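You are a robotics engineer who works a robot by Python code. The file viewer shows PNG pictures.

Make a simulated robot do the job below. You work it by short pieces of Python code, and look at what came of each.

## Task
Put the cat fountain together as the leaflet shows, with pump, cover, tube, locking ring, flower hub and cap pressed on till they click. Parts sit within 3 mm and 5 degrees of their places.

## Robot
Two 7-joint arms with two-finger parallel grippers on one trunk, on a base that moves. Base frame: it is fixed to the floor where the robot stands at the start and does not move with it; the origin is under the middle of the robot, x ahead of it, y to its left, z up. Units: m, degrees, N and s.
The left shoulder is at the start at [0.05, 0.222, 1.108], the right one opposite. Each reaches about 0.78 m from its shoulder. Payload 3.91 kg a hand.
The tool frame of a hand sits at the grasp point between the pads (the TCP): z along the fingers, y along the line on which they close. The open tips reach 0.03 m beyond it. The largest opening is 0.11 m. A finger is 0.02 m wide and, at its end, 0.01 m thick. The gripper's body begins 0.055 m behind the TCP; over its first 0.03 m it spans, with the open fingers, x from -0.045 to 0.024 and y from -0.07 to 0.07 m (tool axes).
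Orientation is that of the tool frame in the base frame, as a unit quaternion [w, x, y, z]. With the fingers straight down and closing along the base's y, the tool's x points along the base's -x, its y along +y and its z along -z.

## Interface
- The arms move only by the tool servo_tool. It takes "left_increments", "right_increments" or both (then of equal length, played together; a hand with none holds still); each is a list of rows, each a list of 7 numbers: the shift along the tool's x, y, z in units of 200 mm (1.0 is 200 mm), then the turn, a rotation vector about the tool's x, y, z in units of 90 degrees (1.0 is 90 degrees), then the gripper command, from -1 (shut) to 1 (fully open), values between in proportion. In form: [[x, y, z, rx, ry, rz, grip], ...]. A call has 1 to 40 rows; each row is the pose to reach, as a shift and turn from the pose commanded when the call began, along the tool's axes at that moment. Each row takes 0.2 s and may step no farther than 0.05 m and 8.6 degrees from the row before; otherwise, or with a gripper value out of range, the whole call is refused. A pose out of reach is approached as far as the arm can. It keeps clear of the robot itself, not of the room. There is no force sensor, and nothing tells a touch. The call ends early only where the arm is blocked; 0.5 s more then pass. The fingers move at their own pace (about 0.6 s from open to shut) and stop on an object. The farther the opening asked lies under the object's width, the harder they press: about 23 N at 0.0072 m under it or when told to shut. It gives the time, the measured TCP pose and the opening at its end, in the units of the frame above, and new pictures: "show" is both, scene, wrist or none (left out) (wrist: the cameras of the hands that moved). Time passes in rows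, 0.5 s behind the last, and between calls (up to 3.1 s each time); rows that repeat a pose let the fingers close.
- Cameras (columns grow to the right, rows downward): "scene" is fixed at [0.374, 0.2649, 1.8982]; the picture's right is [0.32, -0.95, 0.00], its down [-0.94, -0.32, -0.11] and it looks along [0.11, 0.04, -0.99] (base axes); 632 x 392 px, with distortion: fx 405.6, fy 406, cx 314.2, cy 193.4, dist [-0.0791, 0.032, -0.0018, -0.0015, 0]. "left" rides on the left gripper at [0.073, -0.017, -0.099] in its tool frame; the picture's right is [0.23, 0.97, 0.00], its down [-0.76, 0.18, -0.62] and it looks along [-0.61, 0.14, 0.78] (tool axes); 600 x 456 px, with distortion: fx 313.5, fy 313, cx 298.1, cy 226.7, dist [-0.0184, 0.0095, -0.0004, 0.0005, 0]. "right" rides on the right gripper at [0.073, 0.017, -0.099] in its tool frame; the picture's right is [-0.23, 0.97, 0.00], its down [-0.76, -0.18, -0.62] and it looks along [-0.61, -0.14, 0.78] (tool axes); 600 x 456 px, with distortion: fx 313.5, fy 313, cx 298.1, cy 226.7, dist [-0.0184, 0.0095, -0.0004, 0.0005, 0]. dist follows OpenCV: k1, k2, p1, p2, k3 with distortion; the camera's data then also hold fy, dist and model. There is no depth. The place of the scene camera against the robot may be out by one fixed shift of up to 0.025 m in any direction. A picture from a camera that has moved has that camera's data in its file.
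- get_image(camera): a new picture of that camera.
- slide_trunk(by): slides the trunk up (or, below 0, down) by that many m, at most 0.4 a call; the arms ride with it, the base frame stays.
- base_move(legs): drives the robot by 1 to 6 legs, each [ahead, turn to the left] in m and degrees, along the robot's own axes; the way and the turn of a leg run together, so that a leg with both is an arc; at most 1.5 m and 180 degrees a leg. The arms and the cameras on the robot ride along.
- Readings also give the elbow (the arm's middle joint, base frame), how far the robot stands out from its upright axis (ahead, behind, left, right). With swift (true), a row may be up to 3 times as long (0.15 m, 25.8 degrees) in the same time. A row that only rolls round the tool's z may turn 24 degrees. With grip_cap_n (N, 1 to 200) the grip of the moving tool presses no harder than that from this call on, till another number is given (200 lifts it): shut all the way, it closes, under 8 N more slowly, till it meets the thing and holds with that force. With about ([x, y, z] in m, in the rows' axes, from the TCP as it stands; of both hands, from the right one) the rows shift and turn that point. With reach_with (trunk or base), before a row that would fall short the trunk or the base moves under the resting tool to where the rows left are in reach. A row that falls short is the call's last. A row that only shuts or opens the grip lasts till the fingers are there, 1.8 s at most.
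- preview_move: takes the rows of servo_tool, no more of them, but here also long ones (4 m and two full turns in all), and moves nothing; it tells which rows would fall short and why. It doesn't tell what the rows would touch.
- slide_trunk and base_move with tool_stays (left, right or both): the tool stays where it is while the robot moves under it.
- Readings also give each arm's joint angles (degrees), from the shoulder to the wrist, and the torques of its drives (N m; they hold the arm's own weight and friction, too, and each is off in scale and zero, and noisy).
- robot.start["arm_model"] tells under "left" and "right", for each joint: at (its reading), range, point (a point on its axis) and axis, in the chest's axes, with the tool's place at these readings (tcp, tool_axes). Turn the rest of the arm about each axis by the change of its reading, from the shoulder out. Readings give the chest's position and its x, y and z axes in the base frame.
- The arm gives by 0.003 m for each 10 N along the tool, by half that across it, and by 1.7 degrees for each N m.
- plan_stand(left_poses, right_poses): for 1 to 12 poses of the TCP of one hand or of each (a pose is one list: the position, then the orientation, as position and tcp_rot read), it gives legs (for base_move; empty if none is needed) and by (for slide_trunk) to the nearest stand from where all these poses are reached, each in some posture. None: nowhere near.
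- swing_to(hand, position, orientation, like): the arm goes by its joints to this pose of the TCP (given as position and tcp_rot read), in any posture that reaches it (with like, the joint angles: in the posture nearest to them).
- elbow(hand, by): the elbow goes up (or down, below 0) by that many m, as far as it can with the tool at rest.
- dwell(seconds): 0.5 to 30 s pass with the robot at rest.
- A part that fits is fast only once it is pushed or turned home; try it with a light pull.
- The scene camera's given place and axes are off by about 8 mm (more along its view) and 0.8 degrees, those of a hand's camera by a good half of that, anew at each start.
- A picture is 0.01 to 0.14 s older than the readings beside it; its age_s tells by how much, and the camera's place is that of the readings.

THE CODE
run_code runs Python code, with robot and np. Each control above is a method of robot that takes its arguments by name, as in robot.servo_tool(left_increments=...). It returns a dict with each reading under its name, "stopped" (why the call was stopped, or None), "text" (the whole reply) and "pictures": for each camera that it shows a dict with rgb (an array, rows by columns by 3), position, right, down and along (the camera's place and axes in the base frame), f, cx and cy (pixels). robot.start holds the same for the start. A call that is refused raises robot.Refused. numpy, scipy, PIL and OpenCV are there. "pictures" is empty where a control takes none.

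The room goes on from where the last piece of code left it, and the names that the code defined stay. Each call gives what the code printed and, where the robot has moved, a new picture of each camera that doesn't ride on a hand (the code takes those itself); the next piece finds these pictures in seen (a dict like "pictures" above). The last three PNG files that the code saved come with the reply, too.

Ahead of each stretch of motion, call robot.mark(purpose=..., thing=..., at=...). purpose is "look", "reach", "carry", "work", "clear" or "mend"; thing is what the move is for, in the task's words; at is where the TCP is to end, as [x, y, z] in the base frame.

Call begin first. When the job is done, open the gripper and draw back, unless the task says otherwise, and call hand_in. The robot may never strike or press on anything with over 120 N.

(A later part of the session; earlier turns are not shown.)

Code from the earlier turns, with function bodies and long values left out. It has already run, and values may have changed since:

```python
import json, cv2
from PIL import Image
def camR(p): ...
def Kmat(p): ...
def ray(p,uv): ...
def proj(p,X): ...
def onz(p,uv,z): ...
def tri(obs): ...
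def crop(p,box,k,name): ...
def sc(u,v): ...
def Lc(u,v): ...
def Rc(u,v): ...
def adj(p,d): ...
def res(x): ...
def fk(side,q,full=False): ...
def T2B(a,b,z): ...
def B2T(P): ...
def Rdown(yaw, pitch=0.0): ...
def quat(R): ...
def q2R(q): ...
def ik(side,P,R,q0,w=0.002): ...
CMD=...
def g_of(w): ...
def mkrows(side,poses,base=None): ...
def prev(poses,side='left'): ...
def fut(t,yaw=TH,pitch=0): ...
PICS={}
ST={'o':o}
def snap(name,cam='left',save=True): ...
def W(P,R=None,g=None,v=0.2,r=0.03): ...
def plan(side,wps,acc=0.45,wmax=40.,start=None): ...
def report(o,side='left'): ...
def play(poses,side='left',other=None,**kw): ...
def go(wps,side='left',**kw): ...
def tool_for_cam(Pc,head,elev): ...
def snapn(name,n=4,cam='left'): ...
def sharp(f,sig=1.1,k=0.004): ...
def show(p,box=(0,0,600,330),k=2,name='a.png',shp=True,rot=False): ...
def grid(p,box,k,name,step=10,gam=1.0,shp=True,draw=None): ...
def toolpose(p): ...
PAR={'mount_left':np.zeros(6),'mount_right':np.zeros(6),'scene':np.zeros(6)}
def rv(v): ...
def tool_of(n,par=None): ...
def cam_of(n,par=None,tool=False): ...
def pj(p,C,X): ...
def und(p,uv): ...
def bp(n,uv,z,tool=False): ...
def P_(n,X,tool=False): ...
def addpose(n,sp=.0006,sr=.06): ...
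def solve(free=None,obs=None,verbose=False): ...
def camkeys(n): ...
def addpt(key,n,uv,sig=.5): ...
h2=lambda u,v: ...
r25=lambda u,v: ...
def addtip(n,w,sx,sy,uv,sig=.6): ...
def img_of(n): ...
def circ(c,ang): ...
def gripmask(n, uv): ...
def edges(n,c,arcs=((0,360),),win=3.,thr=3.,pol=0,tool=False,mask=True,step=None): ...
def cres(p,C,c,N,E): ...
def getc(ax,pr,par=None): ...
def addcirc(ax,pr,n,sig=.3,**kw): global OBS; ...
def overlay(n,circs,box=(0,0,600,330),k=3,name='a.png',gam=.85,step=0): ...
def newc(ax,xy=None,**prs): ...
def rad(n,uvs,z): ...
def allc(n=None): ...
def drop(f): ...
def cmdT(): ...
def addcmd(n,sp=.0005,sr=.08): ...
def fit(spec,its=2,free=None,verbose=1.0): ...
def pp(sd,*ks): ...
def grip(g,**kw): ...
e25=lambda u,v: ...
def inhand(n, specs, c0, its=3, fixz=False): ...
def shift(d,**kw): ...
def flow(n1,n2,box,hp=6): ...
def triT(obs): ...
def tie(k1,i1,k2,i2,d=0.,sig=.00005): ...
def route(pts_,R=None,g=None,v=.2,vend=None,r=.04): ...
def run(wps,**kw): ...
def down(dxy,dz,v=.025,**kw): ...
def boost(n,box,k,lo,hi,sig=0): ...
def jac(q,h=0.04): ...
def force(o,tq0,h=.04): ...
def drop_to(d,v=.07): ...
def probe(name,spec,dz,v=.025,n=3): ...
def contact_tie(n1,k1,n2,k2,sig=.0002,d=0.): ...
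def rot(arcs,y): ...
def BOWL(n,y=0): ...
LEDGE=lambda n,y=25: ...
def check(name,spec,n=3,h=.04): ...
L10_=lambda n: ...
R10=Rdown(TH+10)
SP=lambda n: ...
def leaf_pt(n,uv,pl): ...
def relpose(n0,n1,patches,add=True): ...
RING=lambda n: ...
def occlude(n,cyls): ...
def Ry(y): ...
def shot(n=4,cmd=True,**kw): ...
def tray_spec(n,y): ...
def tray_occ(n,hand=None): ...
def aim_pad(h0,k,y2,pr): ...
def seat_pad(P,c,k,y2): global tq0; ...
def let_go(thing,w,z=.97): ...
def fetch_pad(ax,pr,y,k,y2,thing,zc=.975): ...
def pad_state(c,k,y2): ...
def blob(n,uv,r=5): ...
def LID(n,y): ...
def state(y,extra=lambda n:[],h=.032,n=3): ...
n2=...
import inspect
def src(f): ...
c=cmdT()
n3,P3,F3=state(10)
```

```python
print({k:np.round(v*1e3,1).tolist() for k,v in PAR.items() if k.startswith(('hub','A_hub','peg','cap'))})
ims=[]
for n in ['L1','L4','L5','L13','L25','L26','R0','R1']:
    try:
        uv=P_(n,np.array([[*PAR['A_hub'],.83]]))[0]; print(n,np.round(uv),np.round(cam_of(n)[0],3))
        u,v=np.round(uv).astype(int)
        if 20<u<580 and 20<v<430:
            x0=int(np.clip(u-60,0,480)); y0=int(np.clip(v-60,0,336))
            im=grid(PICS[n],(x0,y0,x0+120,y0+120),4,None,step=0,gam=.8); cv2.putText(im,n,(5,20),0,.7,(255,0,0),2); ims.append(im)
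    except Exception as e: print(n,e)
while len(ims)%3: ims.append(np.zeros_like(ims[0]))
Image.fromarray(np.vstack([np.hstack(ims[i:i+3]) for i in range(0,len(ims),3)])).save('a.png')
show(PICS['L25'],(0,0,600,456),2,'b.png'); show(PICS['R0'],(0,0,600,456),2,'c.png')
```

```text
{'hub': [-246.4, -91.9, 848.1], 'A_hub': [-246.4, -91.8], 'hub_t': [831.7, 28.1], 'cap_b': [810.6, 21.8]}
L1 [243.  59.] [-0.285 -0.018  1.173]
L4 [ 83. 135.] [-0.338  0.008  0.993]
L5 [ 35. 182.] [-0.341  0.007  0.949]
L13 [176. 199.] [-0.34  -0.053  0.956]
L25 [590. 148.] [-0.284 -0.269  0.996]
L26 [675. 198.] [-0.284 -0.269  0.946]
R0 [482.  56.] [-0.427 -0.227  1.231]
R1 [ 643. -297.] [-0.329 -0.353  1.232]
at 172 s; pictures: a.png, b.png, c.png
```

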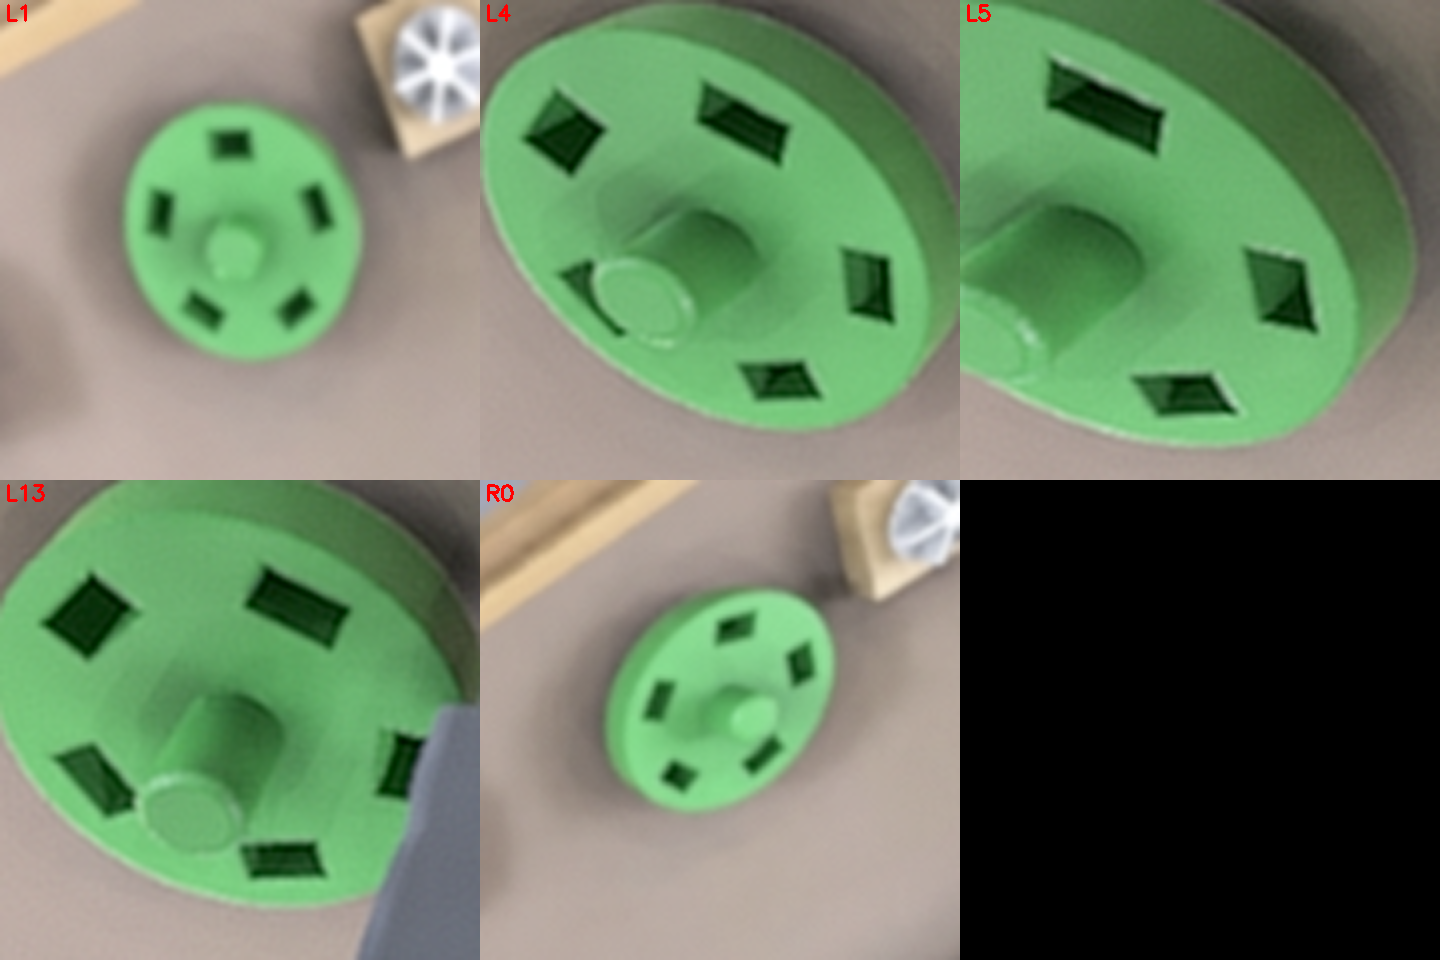

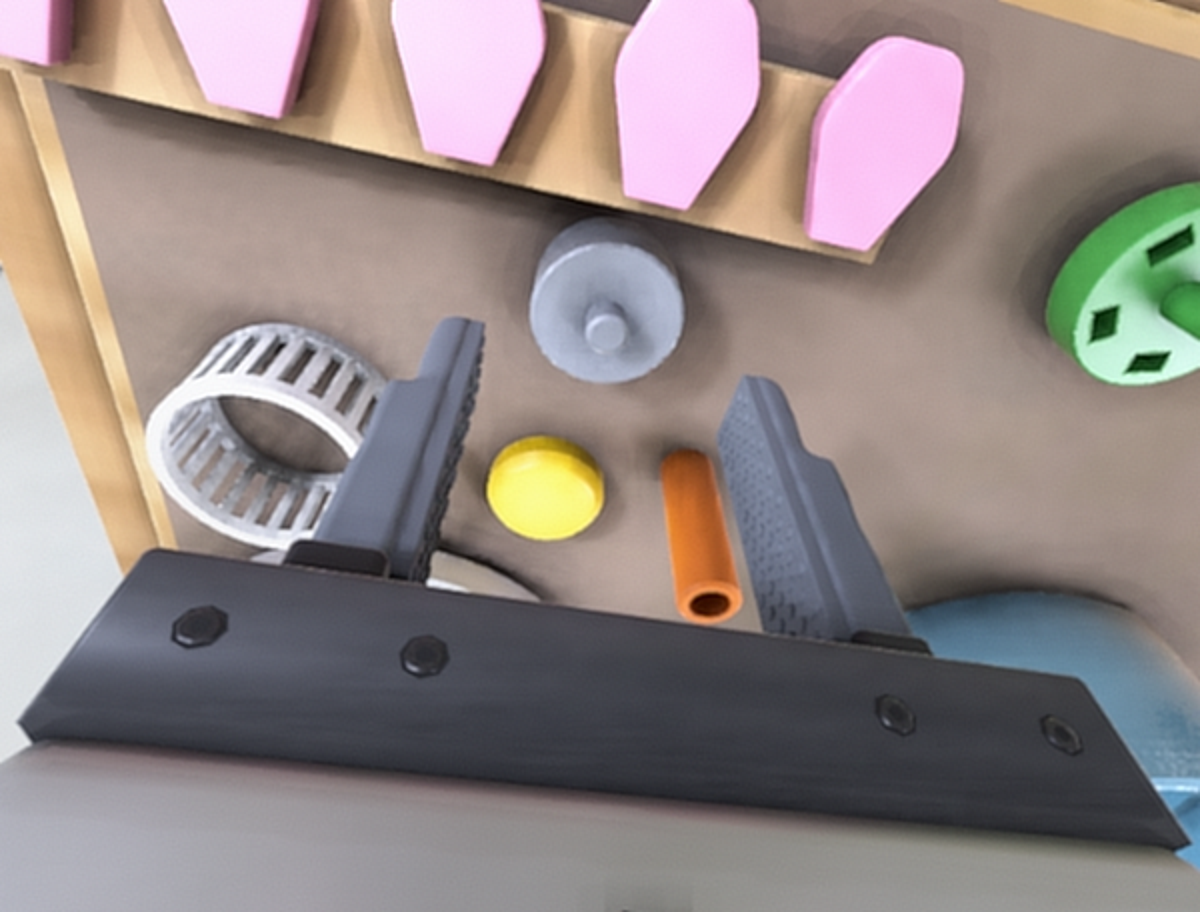

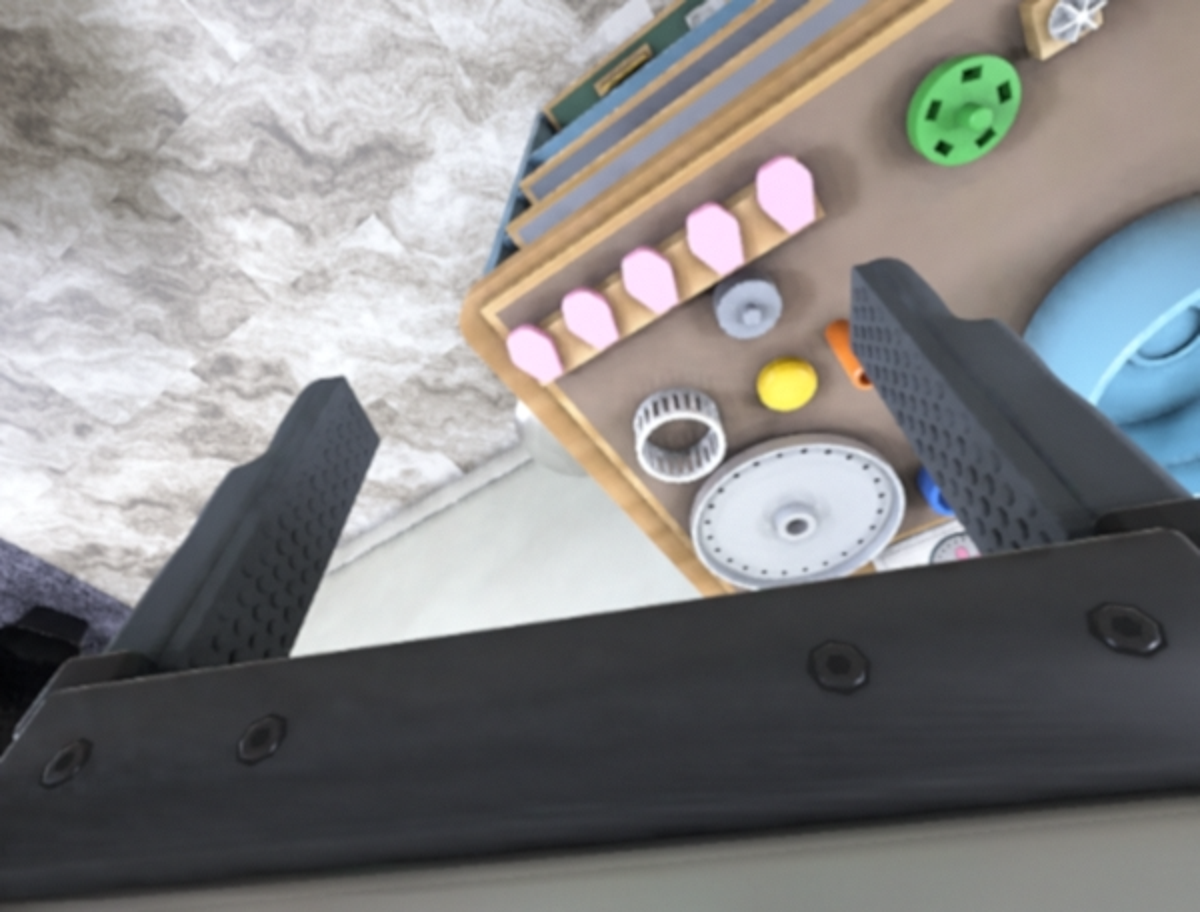

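```python
print([ (n,PICS[n]['cam']) for n in PICS if PICS[n]['cam']!='left'])
# find leaflet panels: project their places into all stored pictures
sc=[n for n in PICS if PICS[n]['cam']=='scene']
im=Image.fromarray(PICS[sc[0]]['rgb']).crop((200,0,400,100)).resize((1600,800),Image.BICUBIC); im.save('a.png')
best=[]
for n in PICS:
    if PICS[n]['cam']=='scene': continue
    for nm,X in (('12',[.16,-.17,.92]),('13',[.135,.1,.84]),('fin',[.135,-.04,.84]),('top',[.135,-.14,.84])):
        C=cam_of(n); z=((np.array(X)-C[0])@C[1])[2]
        if z<.02: continue
        uv=P_(n,np.array([X]))[0]
        if 20<uv[0]<580 and 20<uv[1]<440 and not gripmask(n,uv[None])[0]: best.append((nm,round(z,3),n,np.round(uv).tolist()))
for b in sorted(best): print(b)
```

```text
[('R0', 'right'), ('S0', 'scene'), ('R1', 'right')]
('12', np.float64(0.275), 'L2', [178.0, 23.0])
('13', np.float64(0.19), 'L80', [549.0, 183.0])
('13', np.float64(0.197), 'L79', [540.0, 174.0])
('13', np.float64(0.23), 'L62', [106.0, 252.0])
('13', np.float64(0.245), 'L81', [494.0, 138.0])
('13', np.float64(0.325), 'L90', [339.0, 289.0])
('13', np.float64(0.339), 'L67', [337.0, 276.0])
('13', np.float64(0.341), 'L61', [337.0, 274.0])
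('13', np.float64(0.345), 'L89', [337.0, 270.0])
('13', np.float64(0.428), 'L3', [377.0, 214.0])
('fin', np.float64(0.204), 'L77', [515.0, 214.0])
('fin', np.float64(0.208), 'L76', [510.0, 211.0])
('fin', np.float64(0.212), 'L75', [506.0, 206.0])
('fin', np.float64(0.416), 'L3', [275.0, 200.0])
('fin', np.float64(0.508), 'L1', [382.0, 290.0])
('top', np.float64(0.215), 'L70', [82.0, 233.0])
('top', np.float64(0.222), 'L69', [87.0, 226.0])
('top', np.float64(0.23), 'L66', [57.0, 257.0])
('top', np.float64(0.231), 'L33', [267.0, 262.0])
('top', np.float64(0.238), 'L56', [65.0, 246.0])
('top', np.float64(0.239), 'L47', [65.0, 246.0])
('top', np.float64(0.239), 'L52', [65.0, 247.0])
('top', np.float64(0.239), 'L55', [66.0, 245.0])
('top', np.float64(0.239), 'L57', [66.0, 245.0])
('top', np.float64(0.24), 'L51', [67.0, 246.0])
('top', np.float64(0.24), 'L53', [67.0, 246.0])
('top', np.float64(0.241), 'L40', [66.0, 243.0])
('top', np.float64(0.242), 'L46', [68.0, 243.0])
('top', np.float64(0.242), 'L48', [68.0, 245.0])
('top', np.float64(0.242), 'L49', [69.0, 243.0])
('top', np.float64(0.242), 'L86', [68.0, 240.0])
('top', np.float64(0.247), 'L50', [73.0, 238.0])
('top', np.float64(0.25), 'L92', [76.0, 232.0])
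('top', np.float64(0.251), 'L91', [77.0, 229.0])
('top', np.float64(0.26), 'L45', [84.0, 224.0])
('top', np.float64(0.266), 'L54', [89.0, 219.0])
('top', np.float64(0.267), 'L90', [90.0, 217.0])
('top', np.float64(0.269), 'L85', [92.0, 211.0])
('top', np.float64(0.274), 'L65', [95.0, 212.0])
('top', np.float64(0.282), 'L67', [100.0, 206.0])
('top', np.float64(0.283), 'L61', [101.0, 204.0])
('top', np.float64(0.283), 'L84', [102.0, 203.0])
('top', np.float64(0.286), 'L64', [102.0, 202.0])
('top', np.float64(0.287), 'L89', [104.0, 200.0])
('top', np.float64(0.408), 'L3', [199.0, 189.0])
at 172 s; pictures: a.png
```

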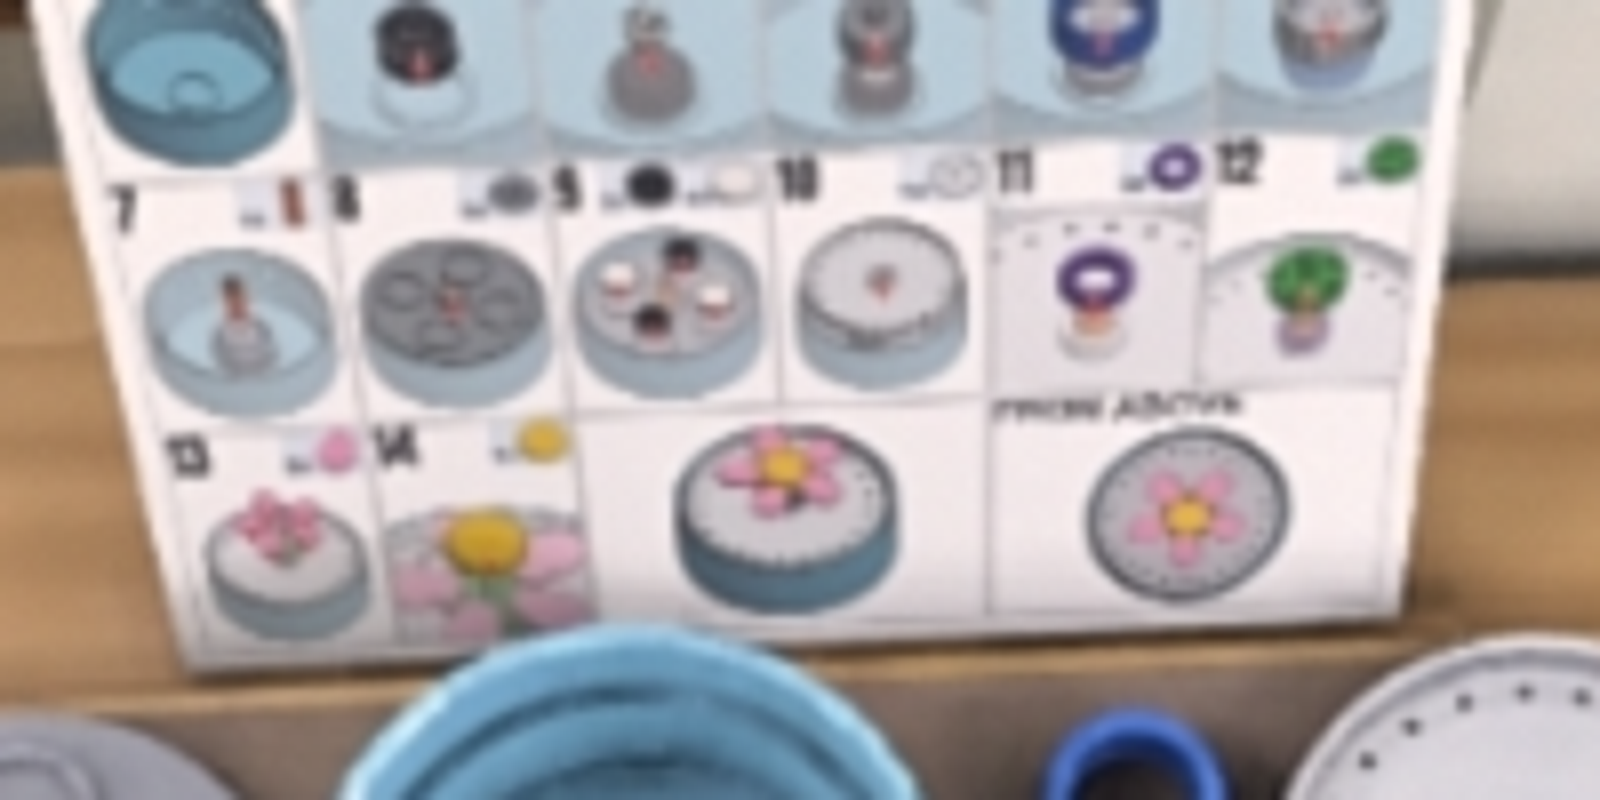

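```python
def tile(lst,name,cols=2,k=4,hw=(100,80),rot180=True,gam=.9):
    ims=[]
    for n,(u,v) in lst:
        x0=int(np.clip(u-hw[0],0,600-2*hw[0])); y0=int(np.clip(v-hw[1],0,456-2*hw[1]))
        im=grid(PICS[n],(x0,y0,x0+2*hw[0],y0+2*hw[1]),k,None,step=0,gam=gam)
        if rot180: im=im[::-1,::-1].copy()
        cv2.putText(im,n,(5,20),0,.7,(255,0,0),2); ims.append(im)
    while len(ims)%cols: ims.append(np.zeros_like(ims[0]))
    Image.fromarray(np.vstack([np.hstack(ims[i:i+cols]) for i in range(0,len(ims),cols)])).save(name)
tile([('L80',(520,183)),('L77',(515,214)),('L62',(106,252)),('L70',(82,233))],'a.png')
tile([('L3',(230,210)),('L3',(380,220)),('L89',(104,200)),('L2',(178,60))],'b.png')
```

```text
at 172 s; pictures: a.png, b.png
```

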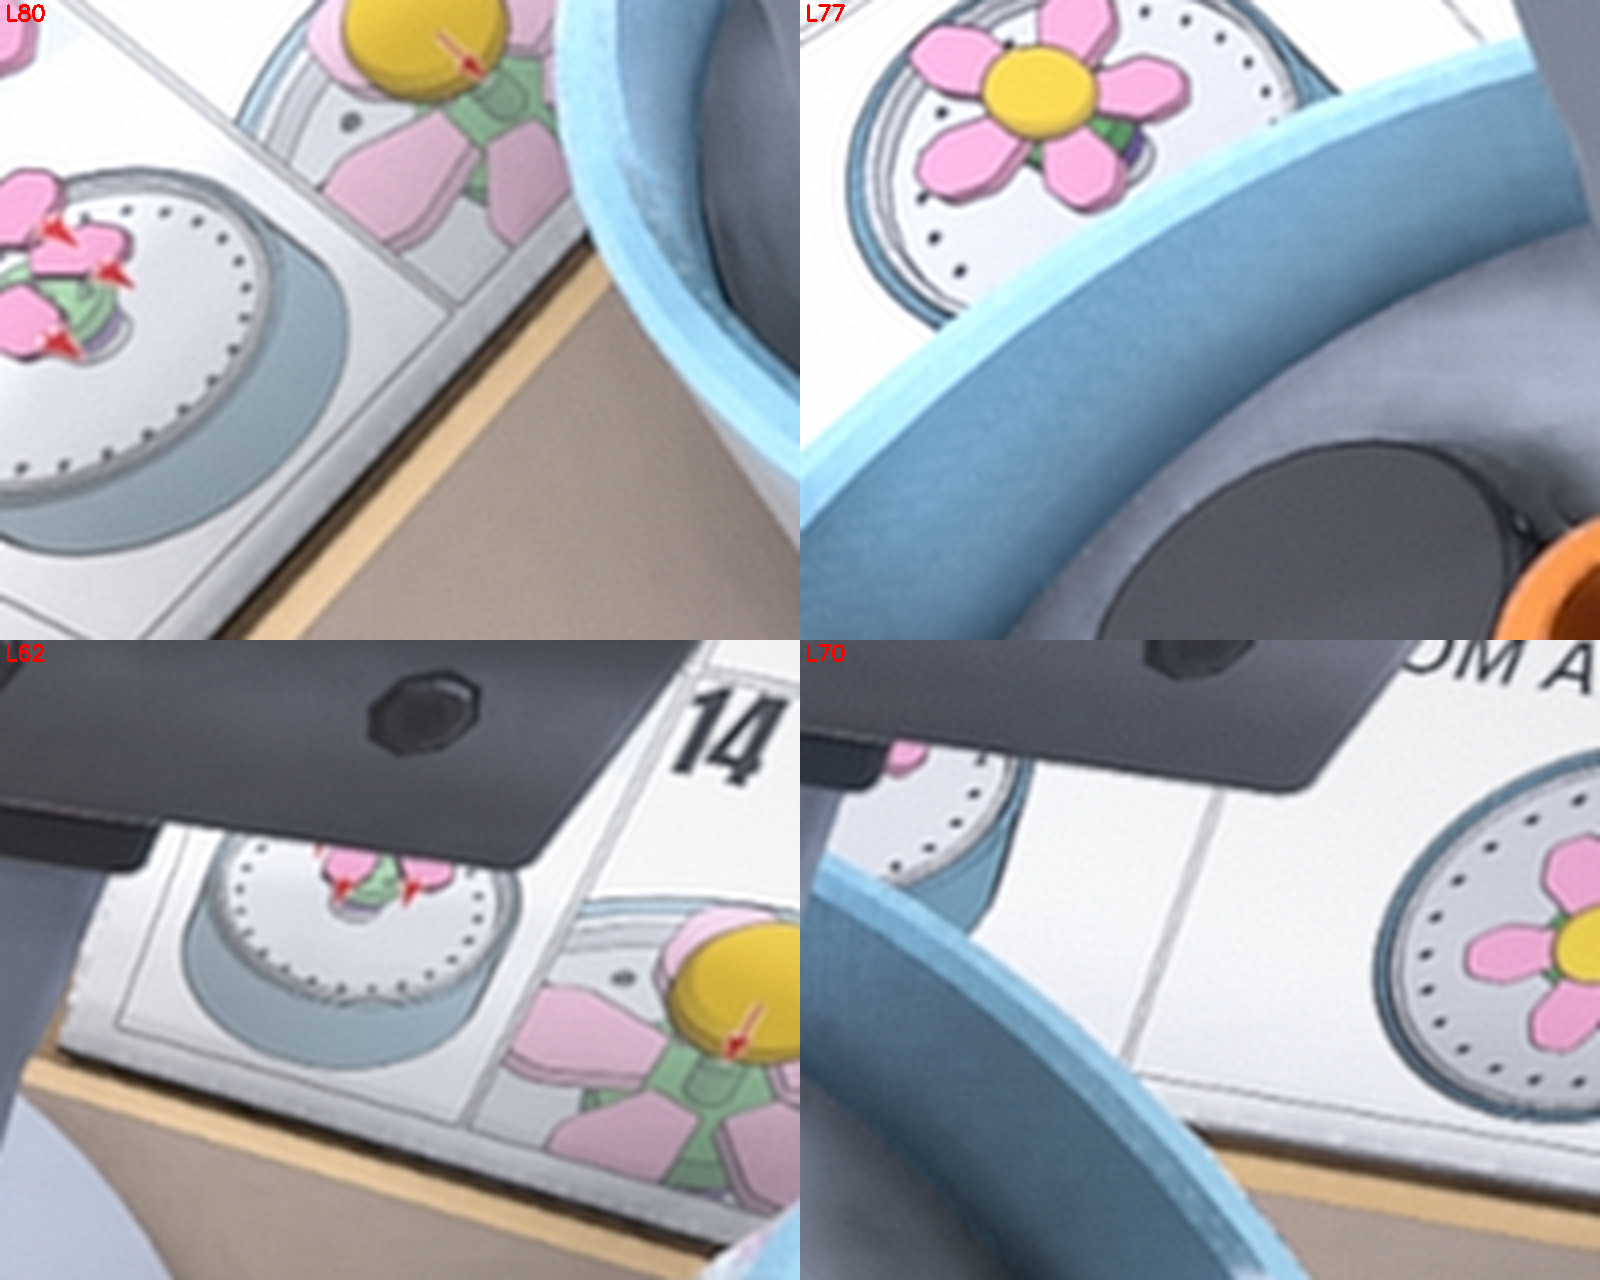

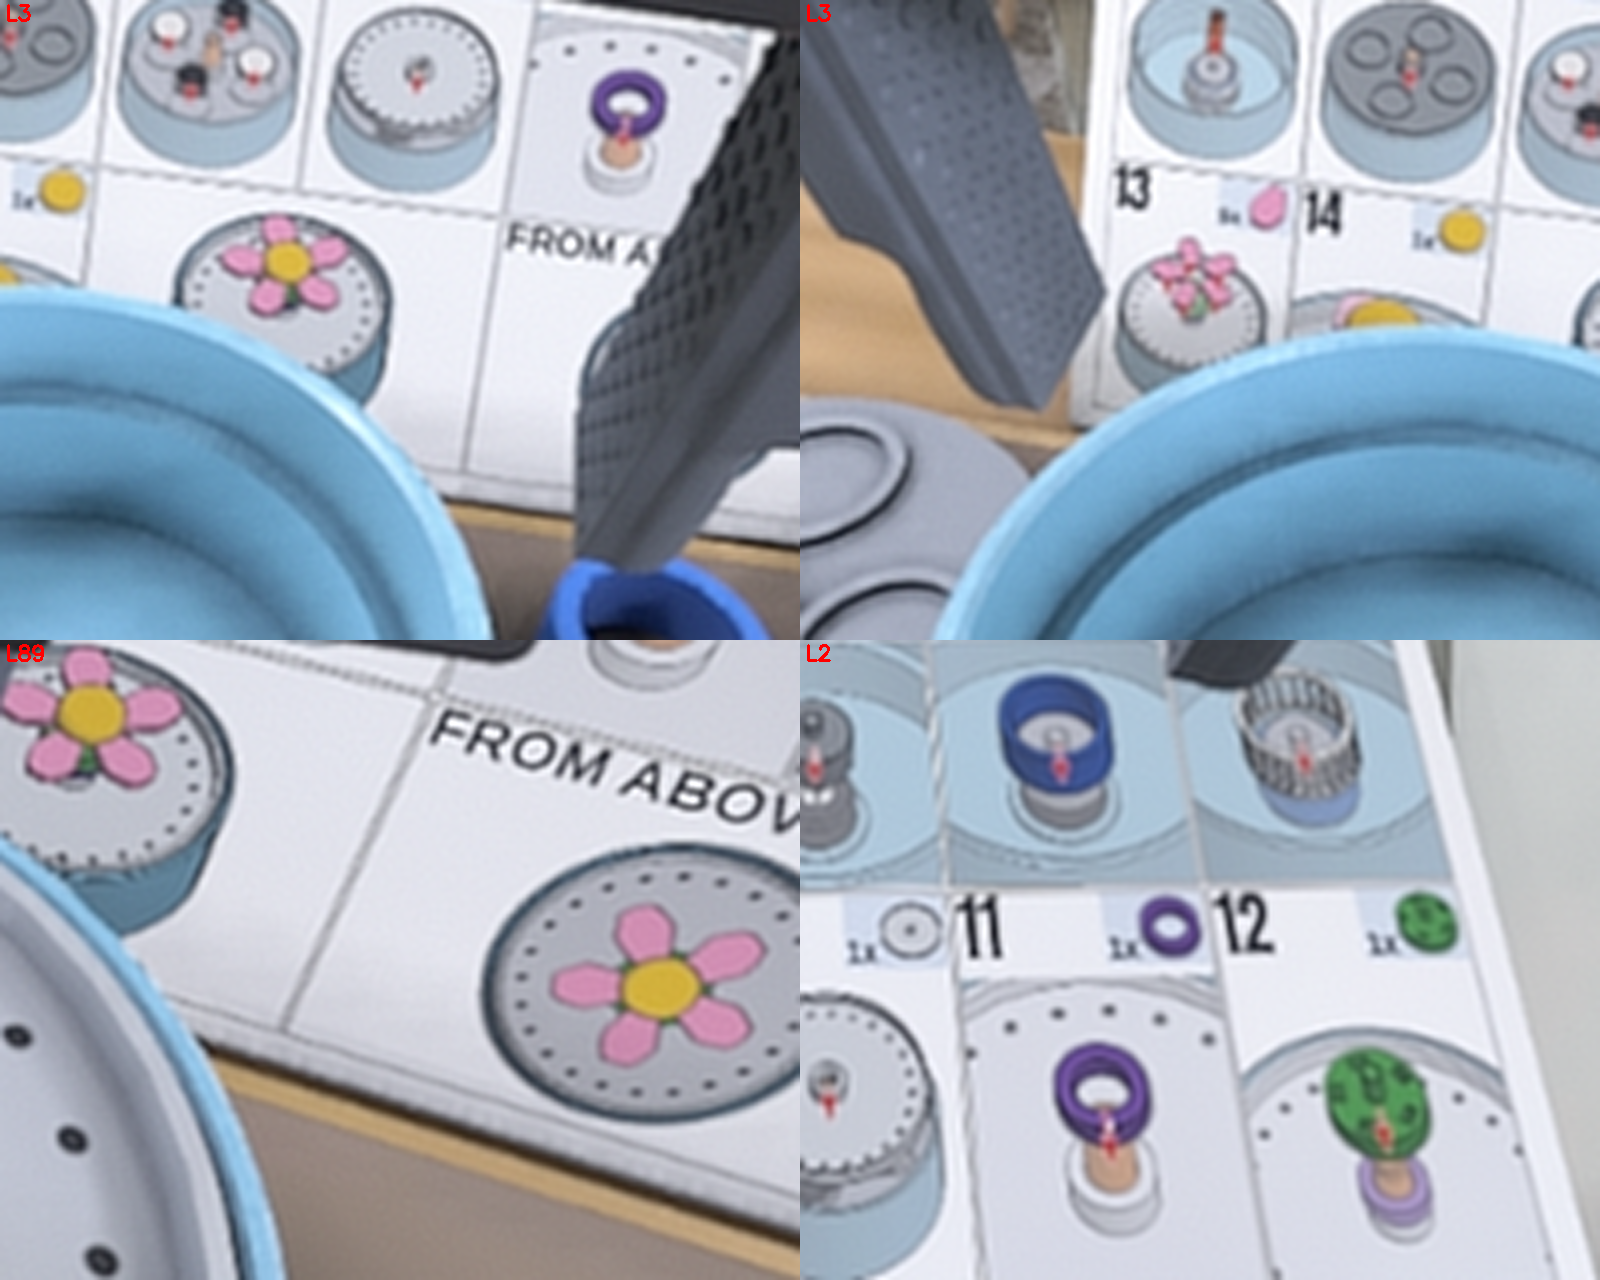

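```python
def ortho(n,c,z,half=.035,res=.0001,gam=.8,shp=True,yaw=0):
    # top view: up = +a (turned by yaw), left = +b
    N=int(2*half/res); s=(np.arange(N)+.5)*res-half
    A,B=np.meshgrid(-s,-s,indexing='ij'); cy,sy=np.cos(np.radians(yaw)),np.sin(np.radians(yaw))
    X=np.c_[c[0]+(cy*A-sy*B).ravel(),c[1]+(sy*A+cy*B).ravel(),np.full(N*N,z)]
    uv=P_(n,X).reshape(N,N,2).astype(np.float32); p=PICS[n]
    f=(sharp(p['f32'],1.0,0.01) if shp and 'f32' in p else p['rgb']).astype(np.float32)
    im=cv2.remap(f,uv[...,0],uv[...,1],cv2.INTER_CUBIC); im=(255*(np.clip(im,0,255)/255)**gam).astype(np.uint8)
    return im
def slots(n,c,z,dbg=False):
    im=ortho(n,c,z,gam=1,shp=False).astype(float); g=im[...,1]; N=len(g); s=-( (np.arange(N)+.5)*.0001-.035)
    A,B=np.meshgrid(s,s,indexing='ij'); r=np.hypot(A,B); ring=(r>.012)&(r<.0255)
    base=np.median(g[ring]); m=((g<base*.72)&ring).astype(np.uint8); k,lab,st,cen=cv2.connectedComponentsWithStats(m); out=[]
    for i in range(1,k):
        if st[i,4]<1500: continue
        pts=np.c_[A[lab==i],B[lab==i]]*1e3; (x,y),(w,h),an=cv2.minAreaRect(pts.astype(np.float32))
        out.append([np.degrees(np.arctan2(y,x)),np.hypot(x,y),max(w,h),min(w,h)])
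    return np.array(sorted(out))
np.set_printoptions(suppress=True,precision=4)
ims=[]
for n in ['L1','L4','L13','L5']:
    print(n); print(np.round(slots(n,PAR['A_hub'],PAR['hub_t'][0]),1)); ims.append(ortho(n,PAR['A_hub'],PAR['hub_t'][0]))
Image.fromarray(np.vstack([np.hstack(ims[:2]),np.hstack(ims[2:])])).save('a.png')
ims=[]
for n,box in (('L5',(0,90,150,260)),('L13',(100,110,250,280)),('L25',(450,60,600,230))):
    dr=[(P_(n,circ(np.r_[PAR['A_hub'],z,.0281],np.arange(0,360,4.))),col) for z,col in ((.8317,(255,0,0)),(.8217,(0,0,255)),(.8108,(255,255,0)))]
    ims.append(grid(PICS[n],box,4,None,step=0,gam=.7,draw=dr))
Image.fromarray(np.hstack(ims)).save('b.png')
```

```text
L1
[[-127.5   19.6   10.5    6.2]
 [ -56.1   20.    10.     6.2]
 [  15.2   19.9   10.2    6.3]
 [  86.8   20.    10.5    6.2]
 [ 159.    19.8    9.9    6.2]]
L4
[[-127.2   19.9   10.5    6.7]
 [ -58.8   21.9   11.     5.1]
 [  14.9   20.     9.9    6.2]
 [  86.7   19.8   10.4    6.3]
 [ 159.7   19.6   10.6    6.7]]
L13
[[-126.3   19.9   10.5    6.4]
 [ -55.6   20.5   10.     5.8]
 [  14.6   20.2    9.9    5.9]
 [  79.3   21.2   24.9    8.5]
 [ 159.7   19.3   10.9    6.9]]
L5
[[-108.6   18.9   44.4   13.1]
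 [  13.7   20.2    9.8    6.1]
 [  85.9   19.5   10.2    6.4]
 [ 160.8   19.3   10.5    6.6]]
at 172 s; pictures: a.png, b.png
```

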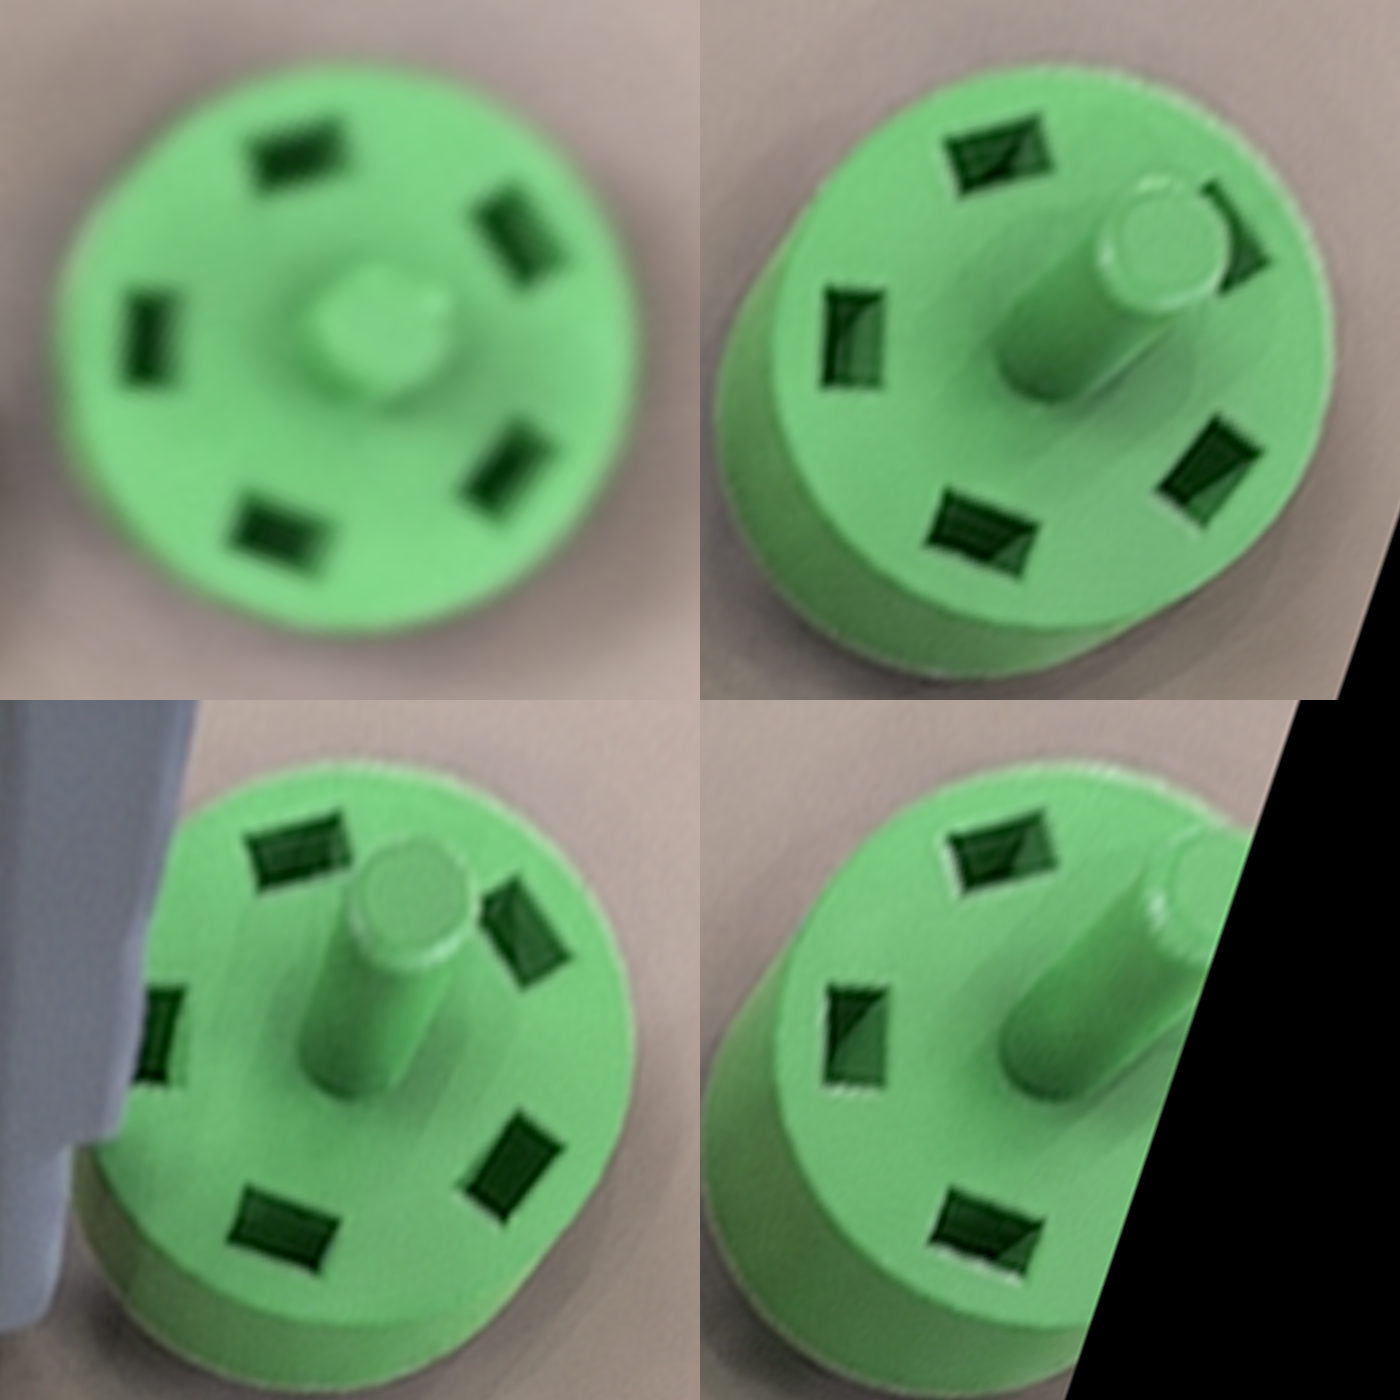

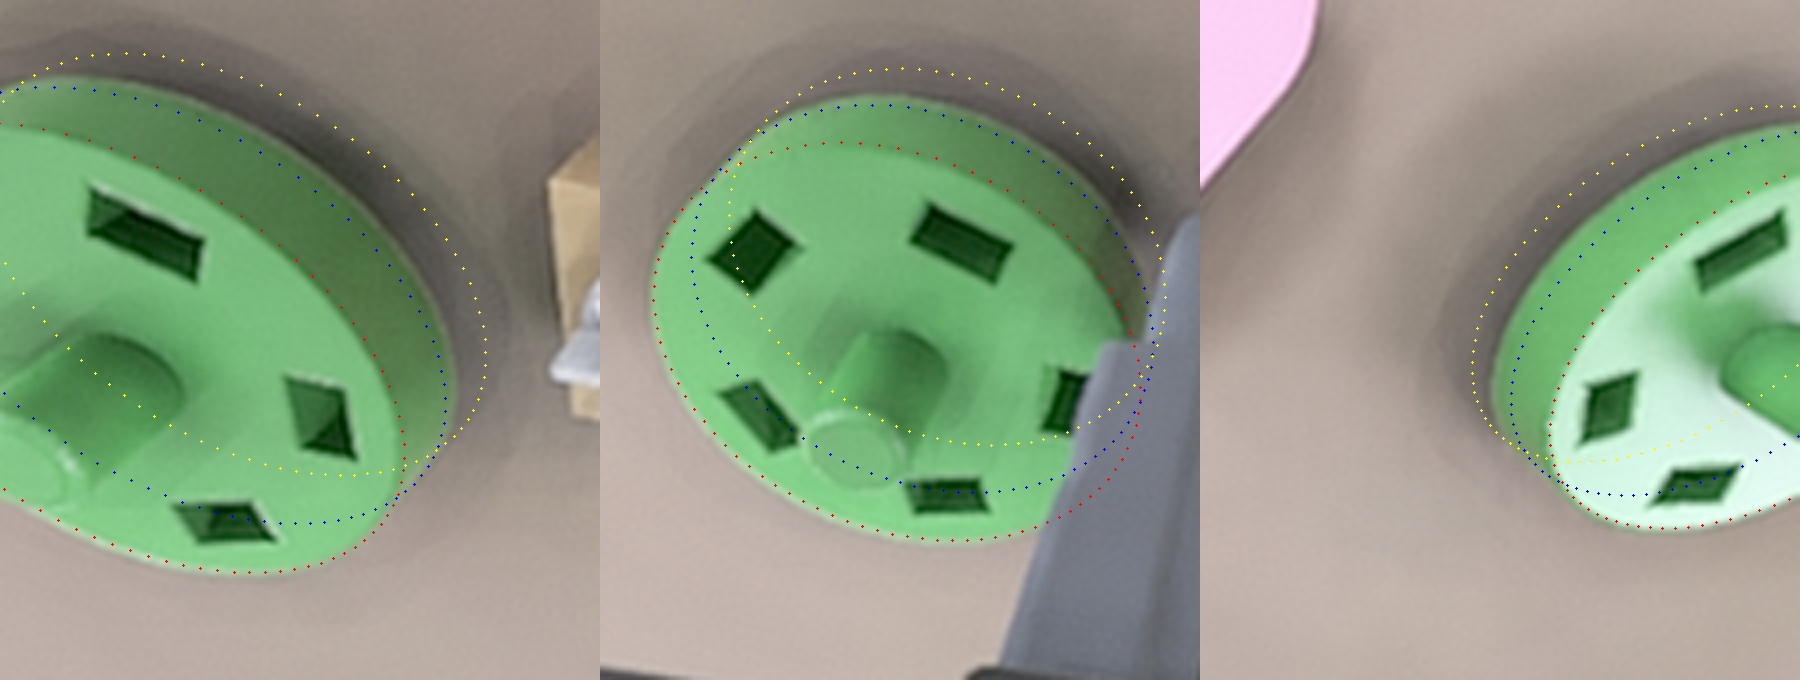

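```python
yh=-25.5
ah,bh=PAR['A_hub']
c=cmdT()
wps=[W(T2B(c[0],c[1],.972),R10,g_of(.05),v=.15,r=.012),W(T2B(-.15,-.058,.968),Ry(-10),g_of(.062),v=.2,r=.06),W(T2B(ah,bh-.0008,.925),Ry(yh),g_of(.07),v=.2,r=.03),W(T2B(ah,bh-.0008,.880),Ry(yh),g_of(.07),v=.12)]
st=[CMD['left'][0],CMD['left'][1],g_of(.05)]
ps=plan('left',wps,start=st)
print(prev(ps+plan('left',[W(T2B(ah,bh,.8495))],start=ps[-1])))
for p,_,_ in ps: print(np.round(B2T(p),3),end=' ')
```

```text
every row is in reach
[-0.008 -0.004  0.945] [-0.008 -0.004  0.965] [-0.023 -0.01   0.972] [-0.053 -0.021  0.971] [-0.09  -0.035  0.97 ] [-0.127 -0.049  0.967] [-0.162 -0.062  0.96 ] [-0.197 -0.075  0.947] [-0.226 -0.085  0.934] [-0.243 -0.091  0.913] [-0.246 -0.093  0.889] [-0.246 -0.093  0.88 ]
at 172 s; pictures: scene
```

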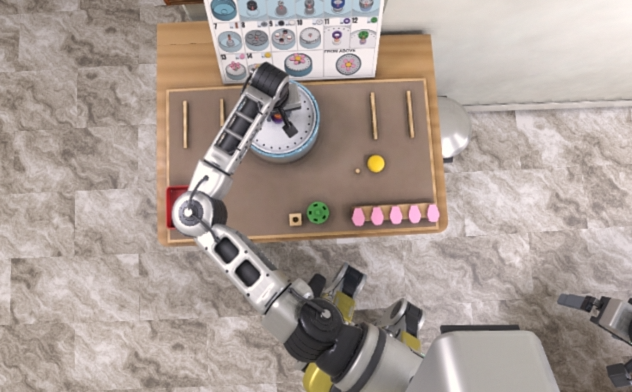

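```python
let_go('locking ring',.05)
robot.mark(purpose='reach',thing='flower hub',at=list(map(float,T2B(ah,bh,.8495))))
run(wps)
n=shot()
HUBT=lambda n,y:[('A_hub','hub_t',n,dict(arcs=rot(((-70,70),),y),win=4,pol=0))]
overlay(n,[getc('A_hub','hub_t')],(0,0,600,330),3)
```

```text
t 173.6 stopped None | T [-0.0073 -0.0034  0.9356] err mm [-0.   0.8 -0.4] deg [ 0.14 -0.08  0.18] w 0.0507
   q [45.4, 78.5, -40.9, 81.3, 81.2, -93.7, 43.5] tq [7.09, 8.42, 6.28, 0.98, 0.01, 0.09, -0.1] elbow [-0.26  0.14  1.11] chest z 1.1489
["left joints allow a turn about the tool's z of: [210.0, -130.0]"]
t 177.2 stopped None | T [-0.2464 -0.0915  0.8795] err mm [-0.4  1.  -0.5] deg [-0.01 -0.23 -0.03] w 0.0694
   q [32.3, 94.6, -54.8, 139.4, 74.9, -72.5, 57.4] tq [4.21, 7.88, 4.85, 1.39, 0.11, -0.1, -0.14] elbow [-0.3   0.18  1.16] chest z 1.148
["left joints allow a turn about the tool's z of: [230.0, -110.0]"]
at 177 s; pictures: scene, a.png
```

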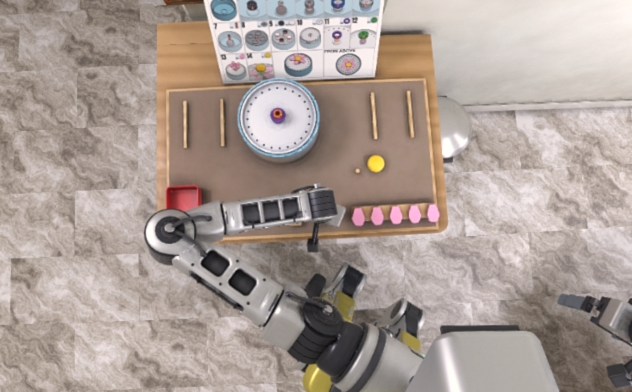

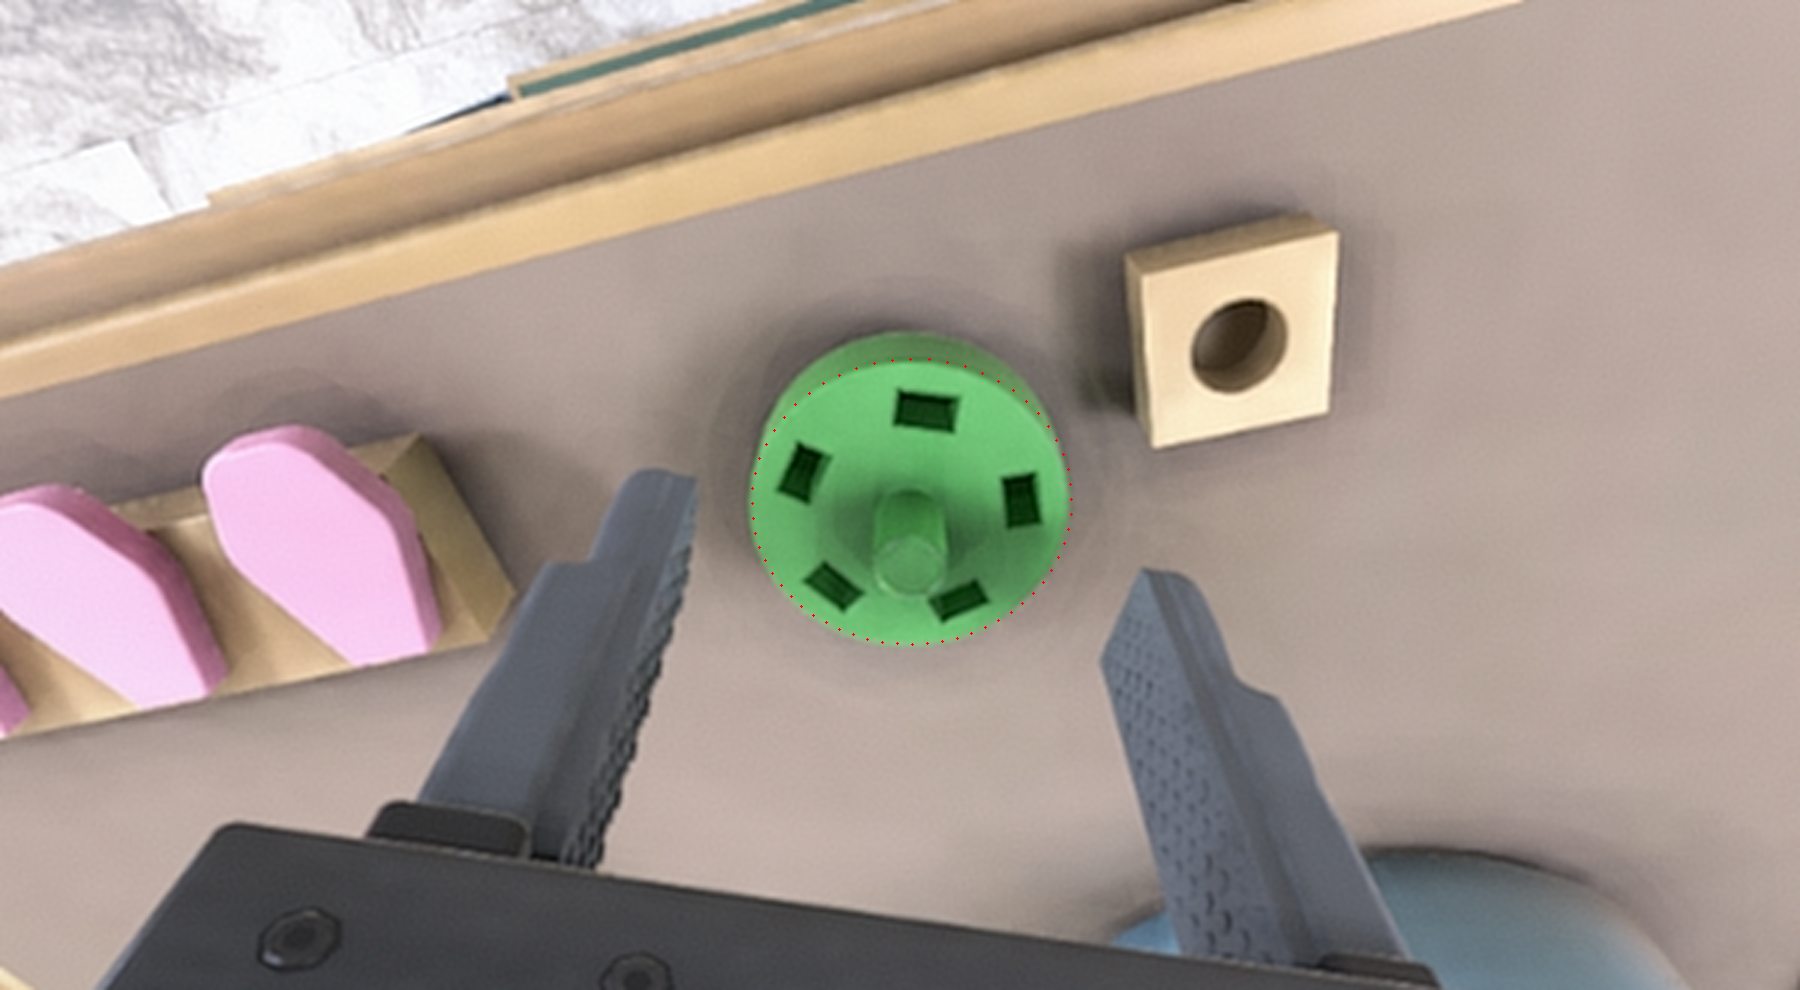

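```python
HUBT=lambda n,y:[('A_hub','hub_t',n,dict(arcs=rot(((-100,100),(140,220)),y),win=3,pol=0))]
sd=fit(HUBT(n,yh),free=['pose_'+n,'A_hub','hub_t'],its=3); pp(sd,'A_hub','hub_t','pose_'+n)
P=tool_of(n)[0]; print(P,cmdT())
print('block corners',bp(n,[(384,148.5),(443,137),(380,91)],.825))
print(np.round(slots(n,PAR['A_hub'],PAR['hub_t'][0]),1))
d=np.r_[PAR['A_hub']-P[:2],.8485-P[2]]; print(d)
assert np.abs(d[:2]).max()<.002
drop_to(d)
grip(-1)
ng=shot(cmd=False); sd=fit(HUBT(ng,yh),free=['pose_'+ng],its=3); print(tool_of(ng)[0])
overlay(ng,[getc('A_hub','hub_t')],(150,60,450,320),4)
```

```text
('A_hub', 'hub_t', 'L93') 94 0.52;
A_hub [-246.4  -91.8] [0. 0.]
hub_t [831.8  28.1] [0.1 0. ]
pose_L93 [-0.3  0.6  0.3  0.3  0.5  0.2] [0.2 0.1 0.3 0.8 0.9 0.8]
[-0.2466 -0.0914  0.8805] [-0.2464 -0.0926  0.88  ]
block corners [[-0.247  -0.0475  0.825 ]
 [-0.2468 -0.0173  0.825 ]
 [-0.2769 -0.0476  0.825 ]]
[[-128.    20.1   10.4    6.3]
 [ -57.    19.7   10.2    6.5]
 [  51.5   16.2   34.1   11. ]
 [ 159.6   20.    10.     6.1]]
[ 0.0003 -0.0004 -0.032 ]
t 178.4 stopped None | T [-0.2466 -0.0916  0.8479] err mm [-1.   1.1 -0.1] deg [-0.01 -0.23 -0.03] w 0.0694
   q [28.8, 91.1, -57.9, 136.7, 68.4, -69.7, 58.8] tq [3.8, 7.5, 4.51, 2.21, -0.02, 0.06, -0.04] elbow [-0.29  0.17  1.14] chest z 1.148
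["left joints allow a turn about the tool's z of: [230.0, -110.0]"]
t 179.4 stopped None | T [-0.2472 -0.0919  0.8484] err mm [-1.4  0.6  0.4] deg [-0.01 -0.34 -0.03] w 0.0546
   q [28.9, 91.2, -57.8, 136.8, 68.5, -69.7, 58.8] tq [3.55, 8.08, 4.5, 2.41, 0.01, 0.07, -0.06] elbow [-0.29  0.17  1.14] chest z 1.148
["left joints allow a turn about the tool's z of: [230.0, -110.0]"]
    ('A_hub', 'hub_t', 'L94') 72 0.6;
[-0.2474 -0.0917  0.8492]
at 179 s; pictures: scene, a.png
```

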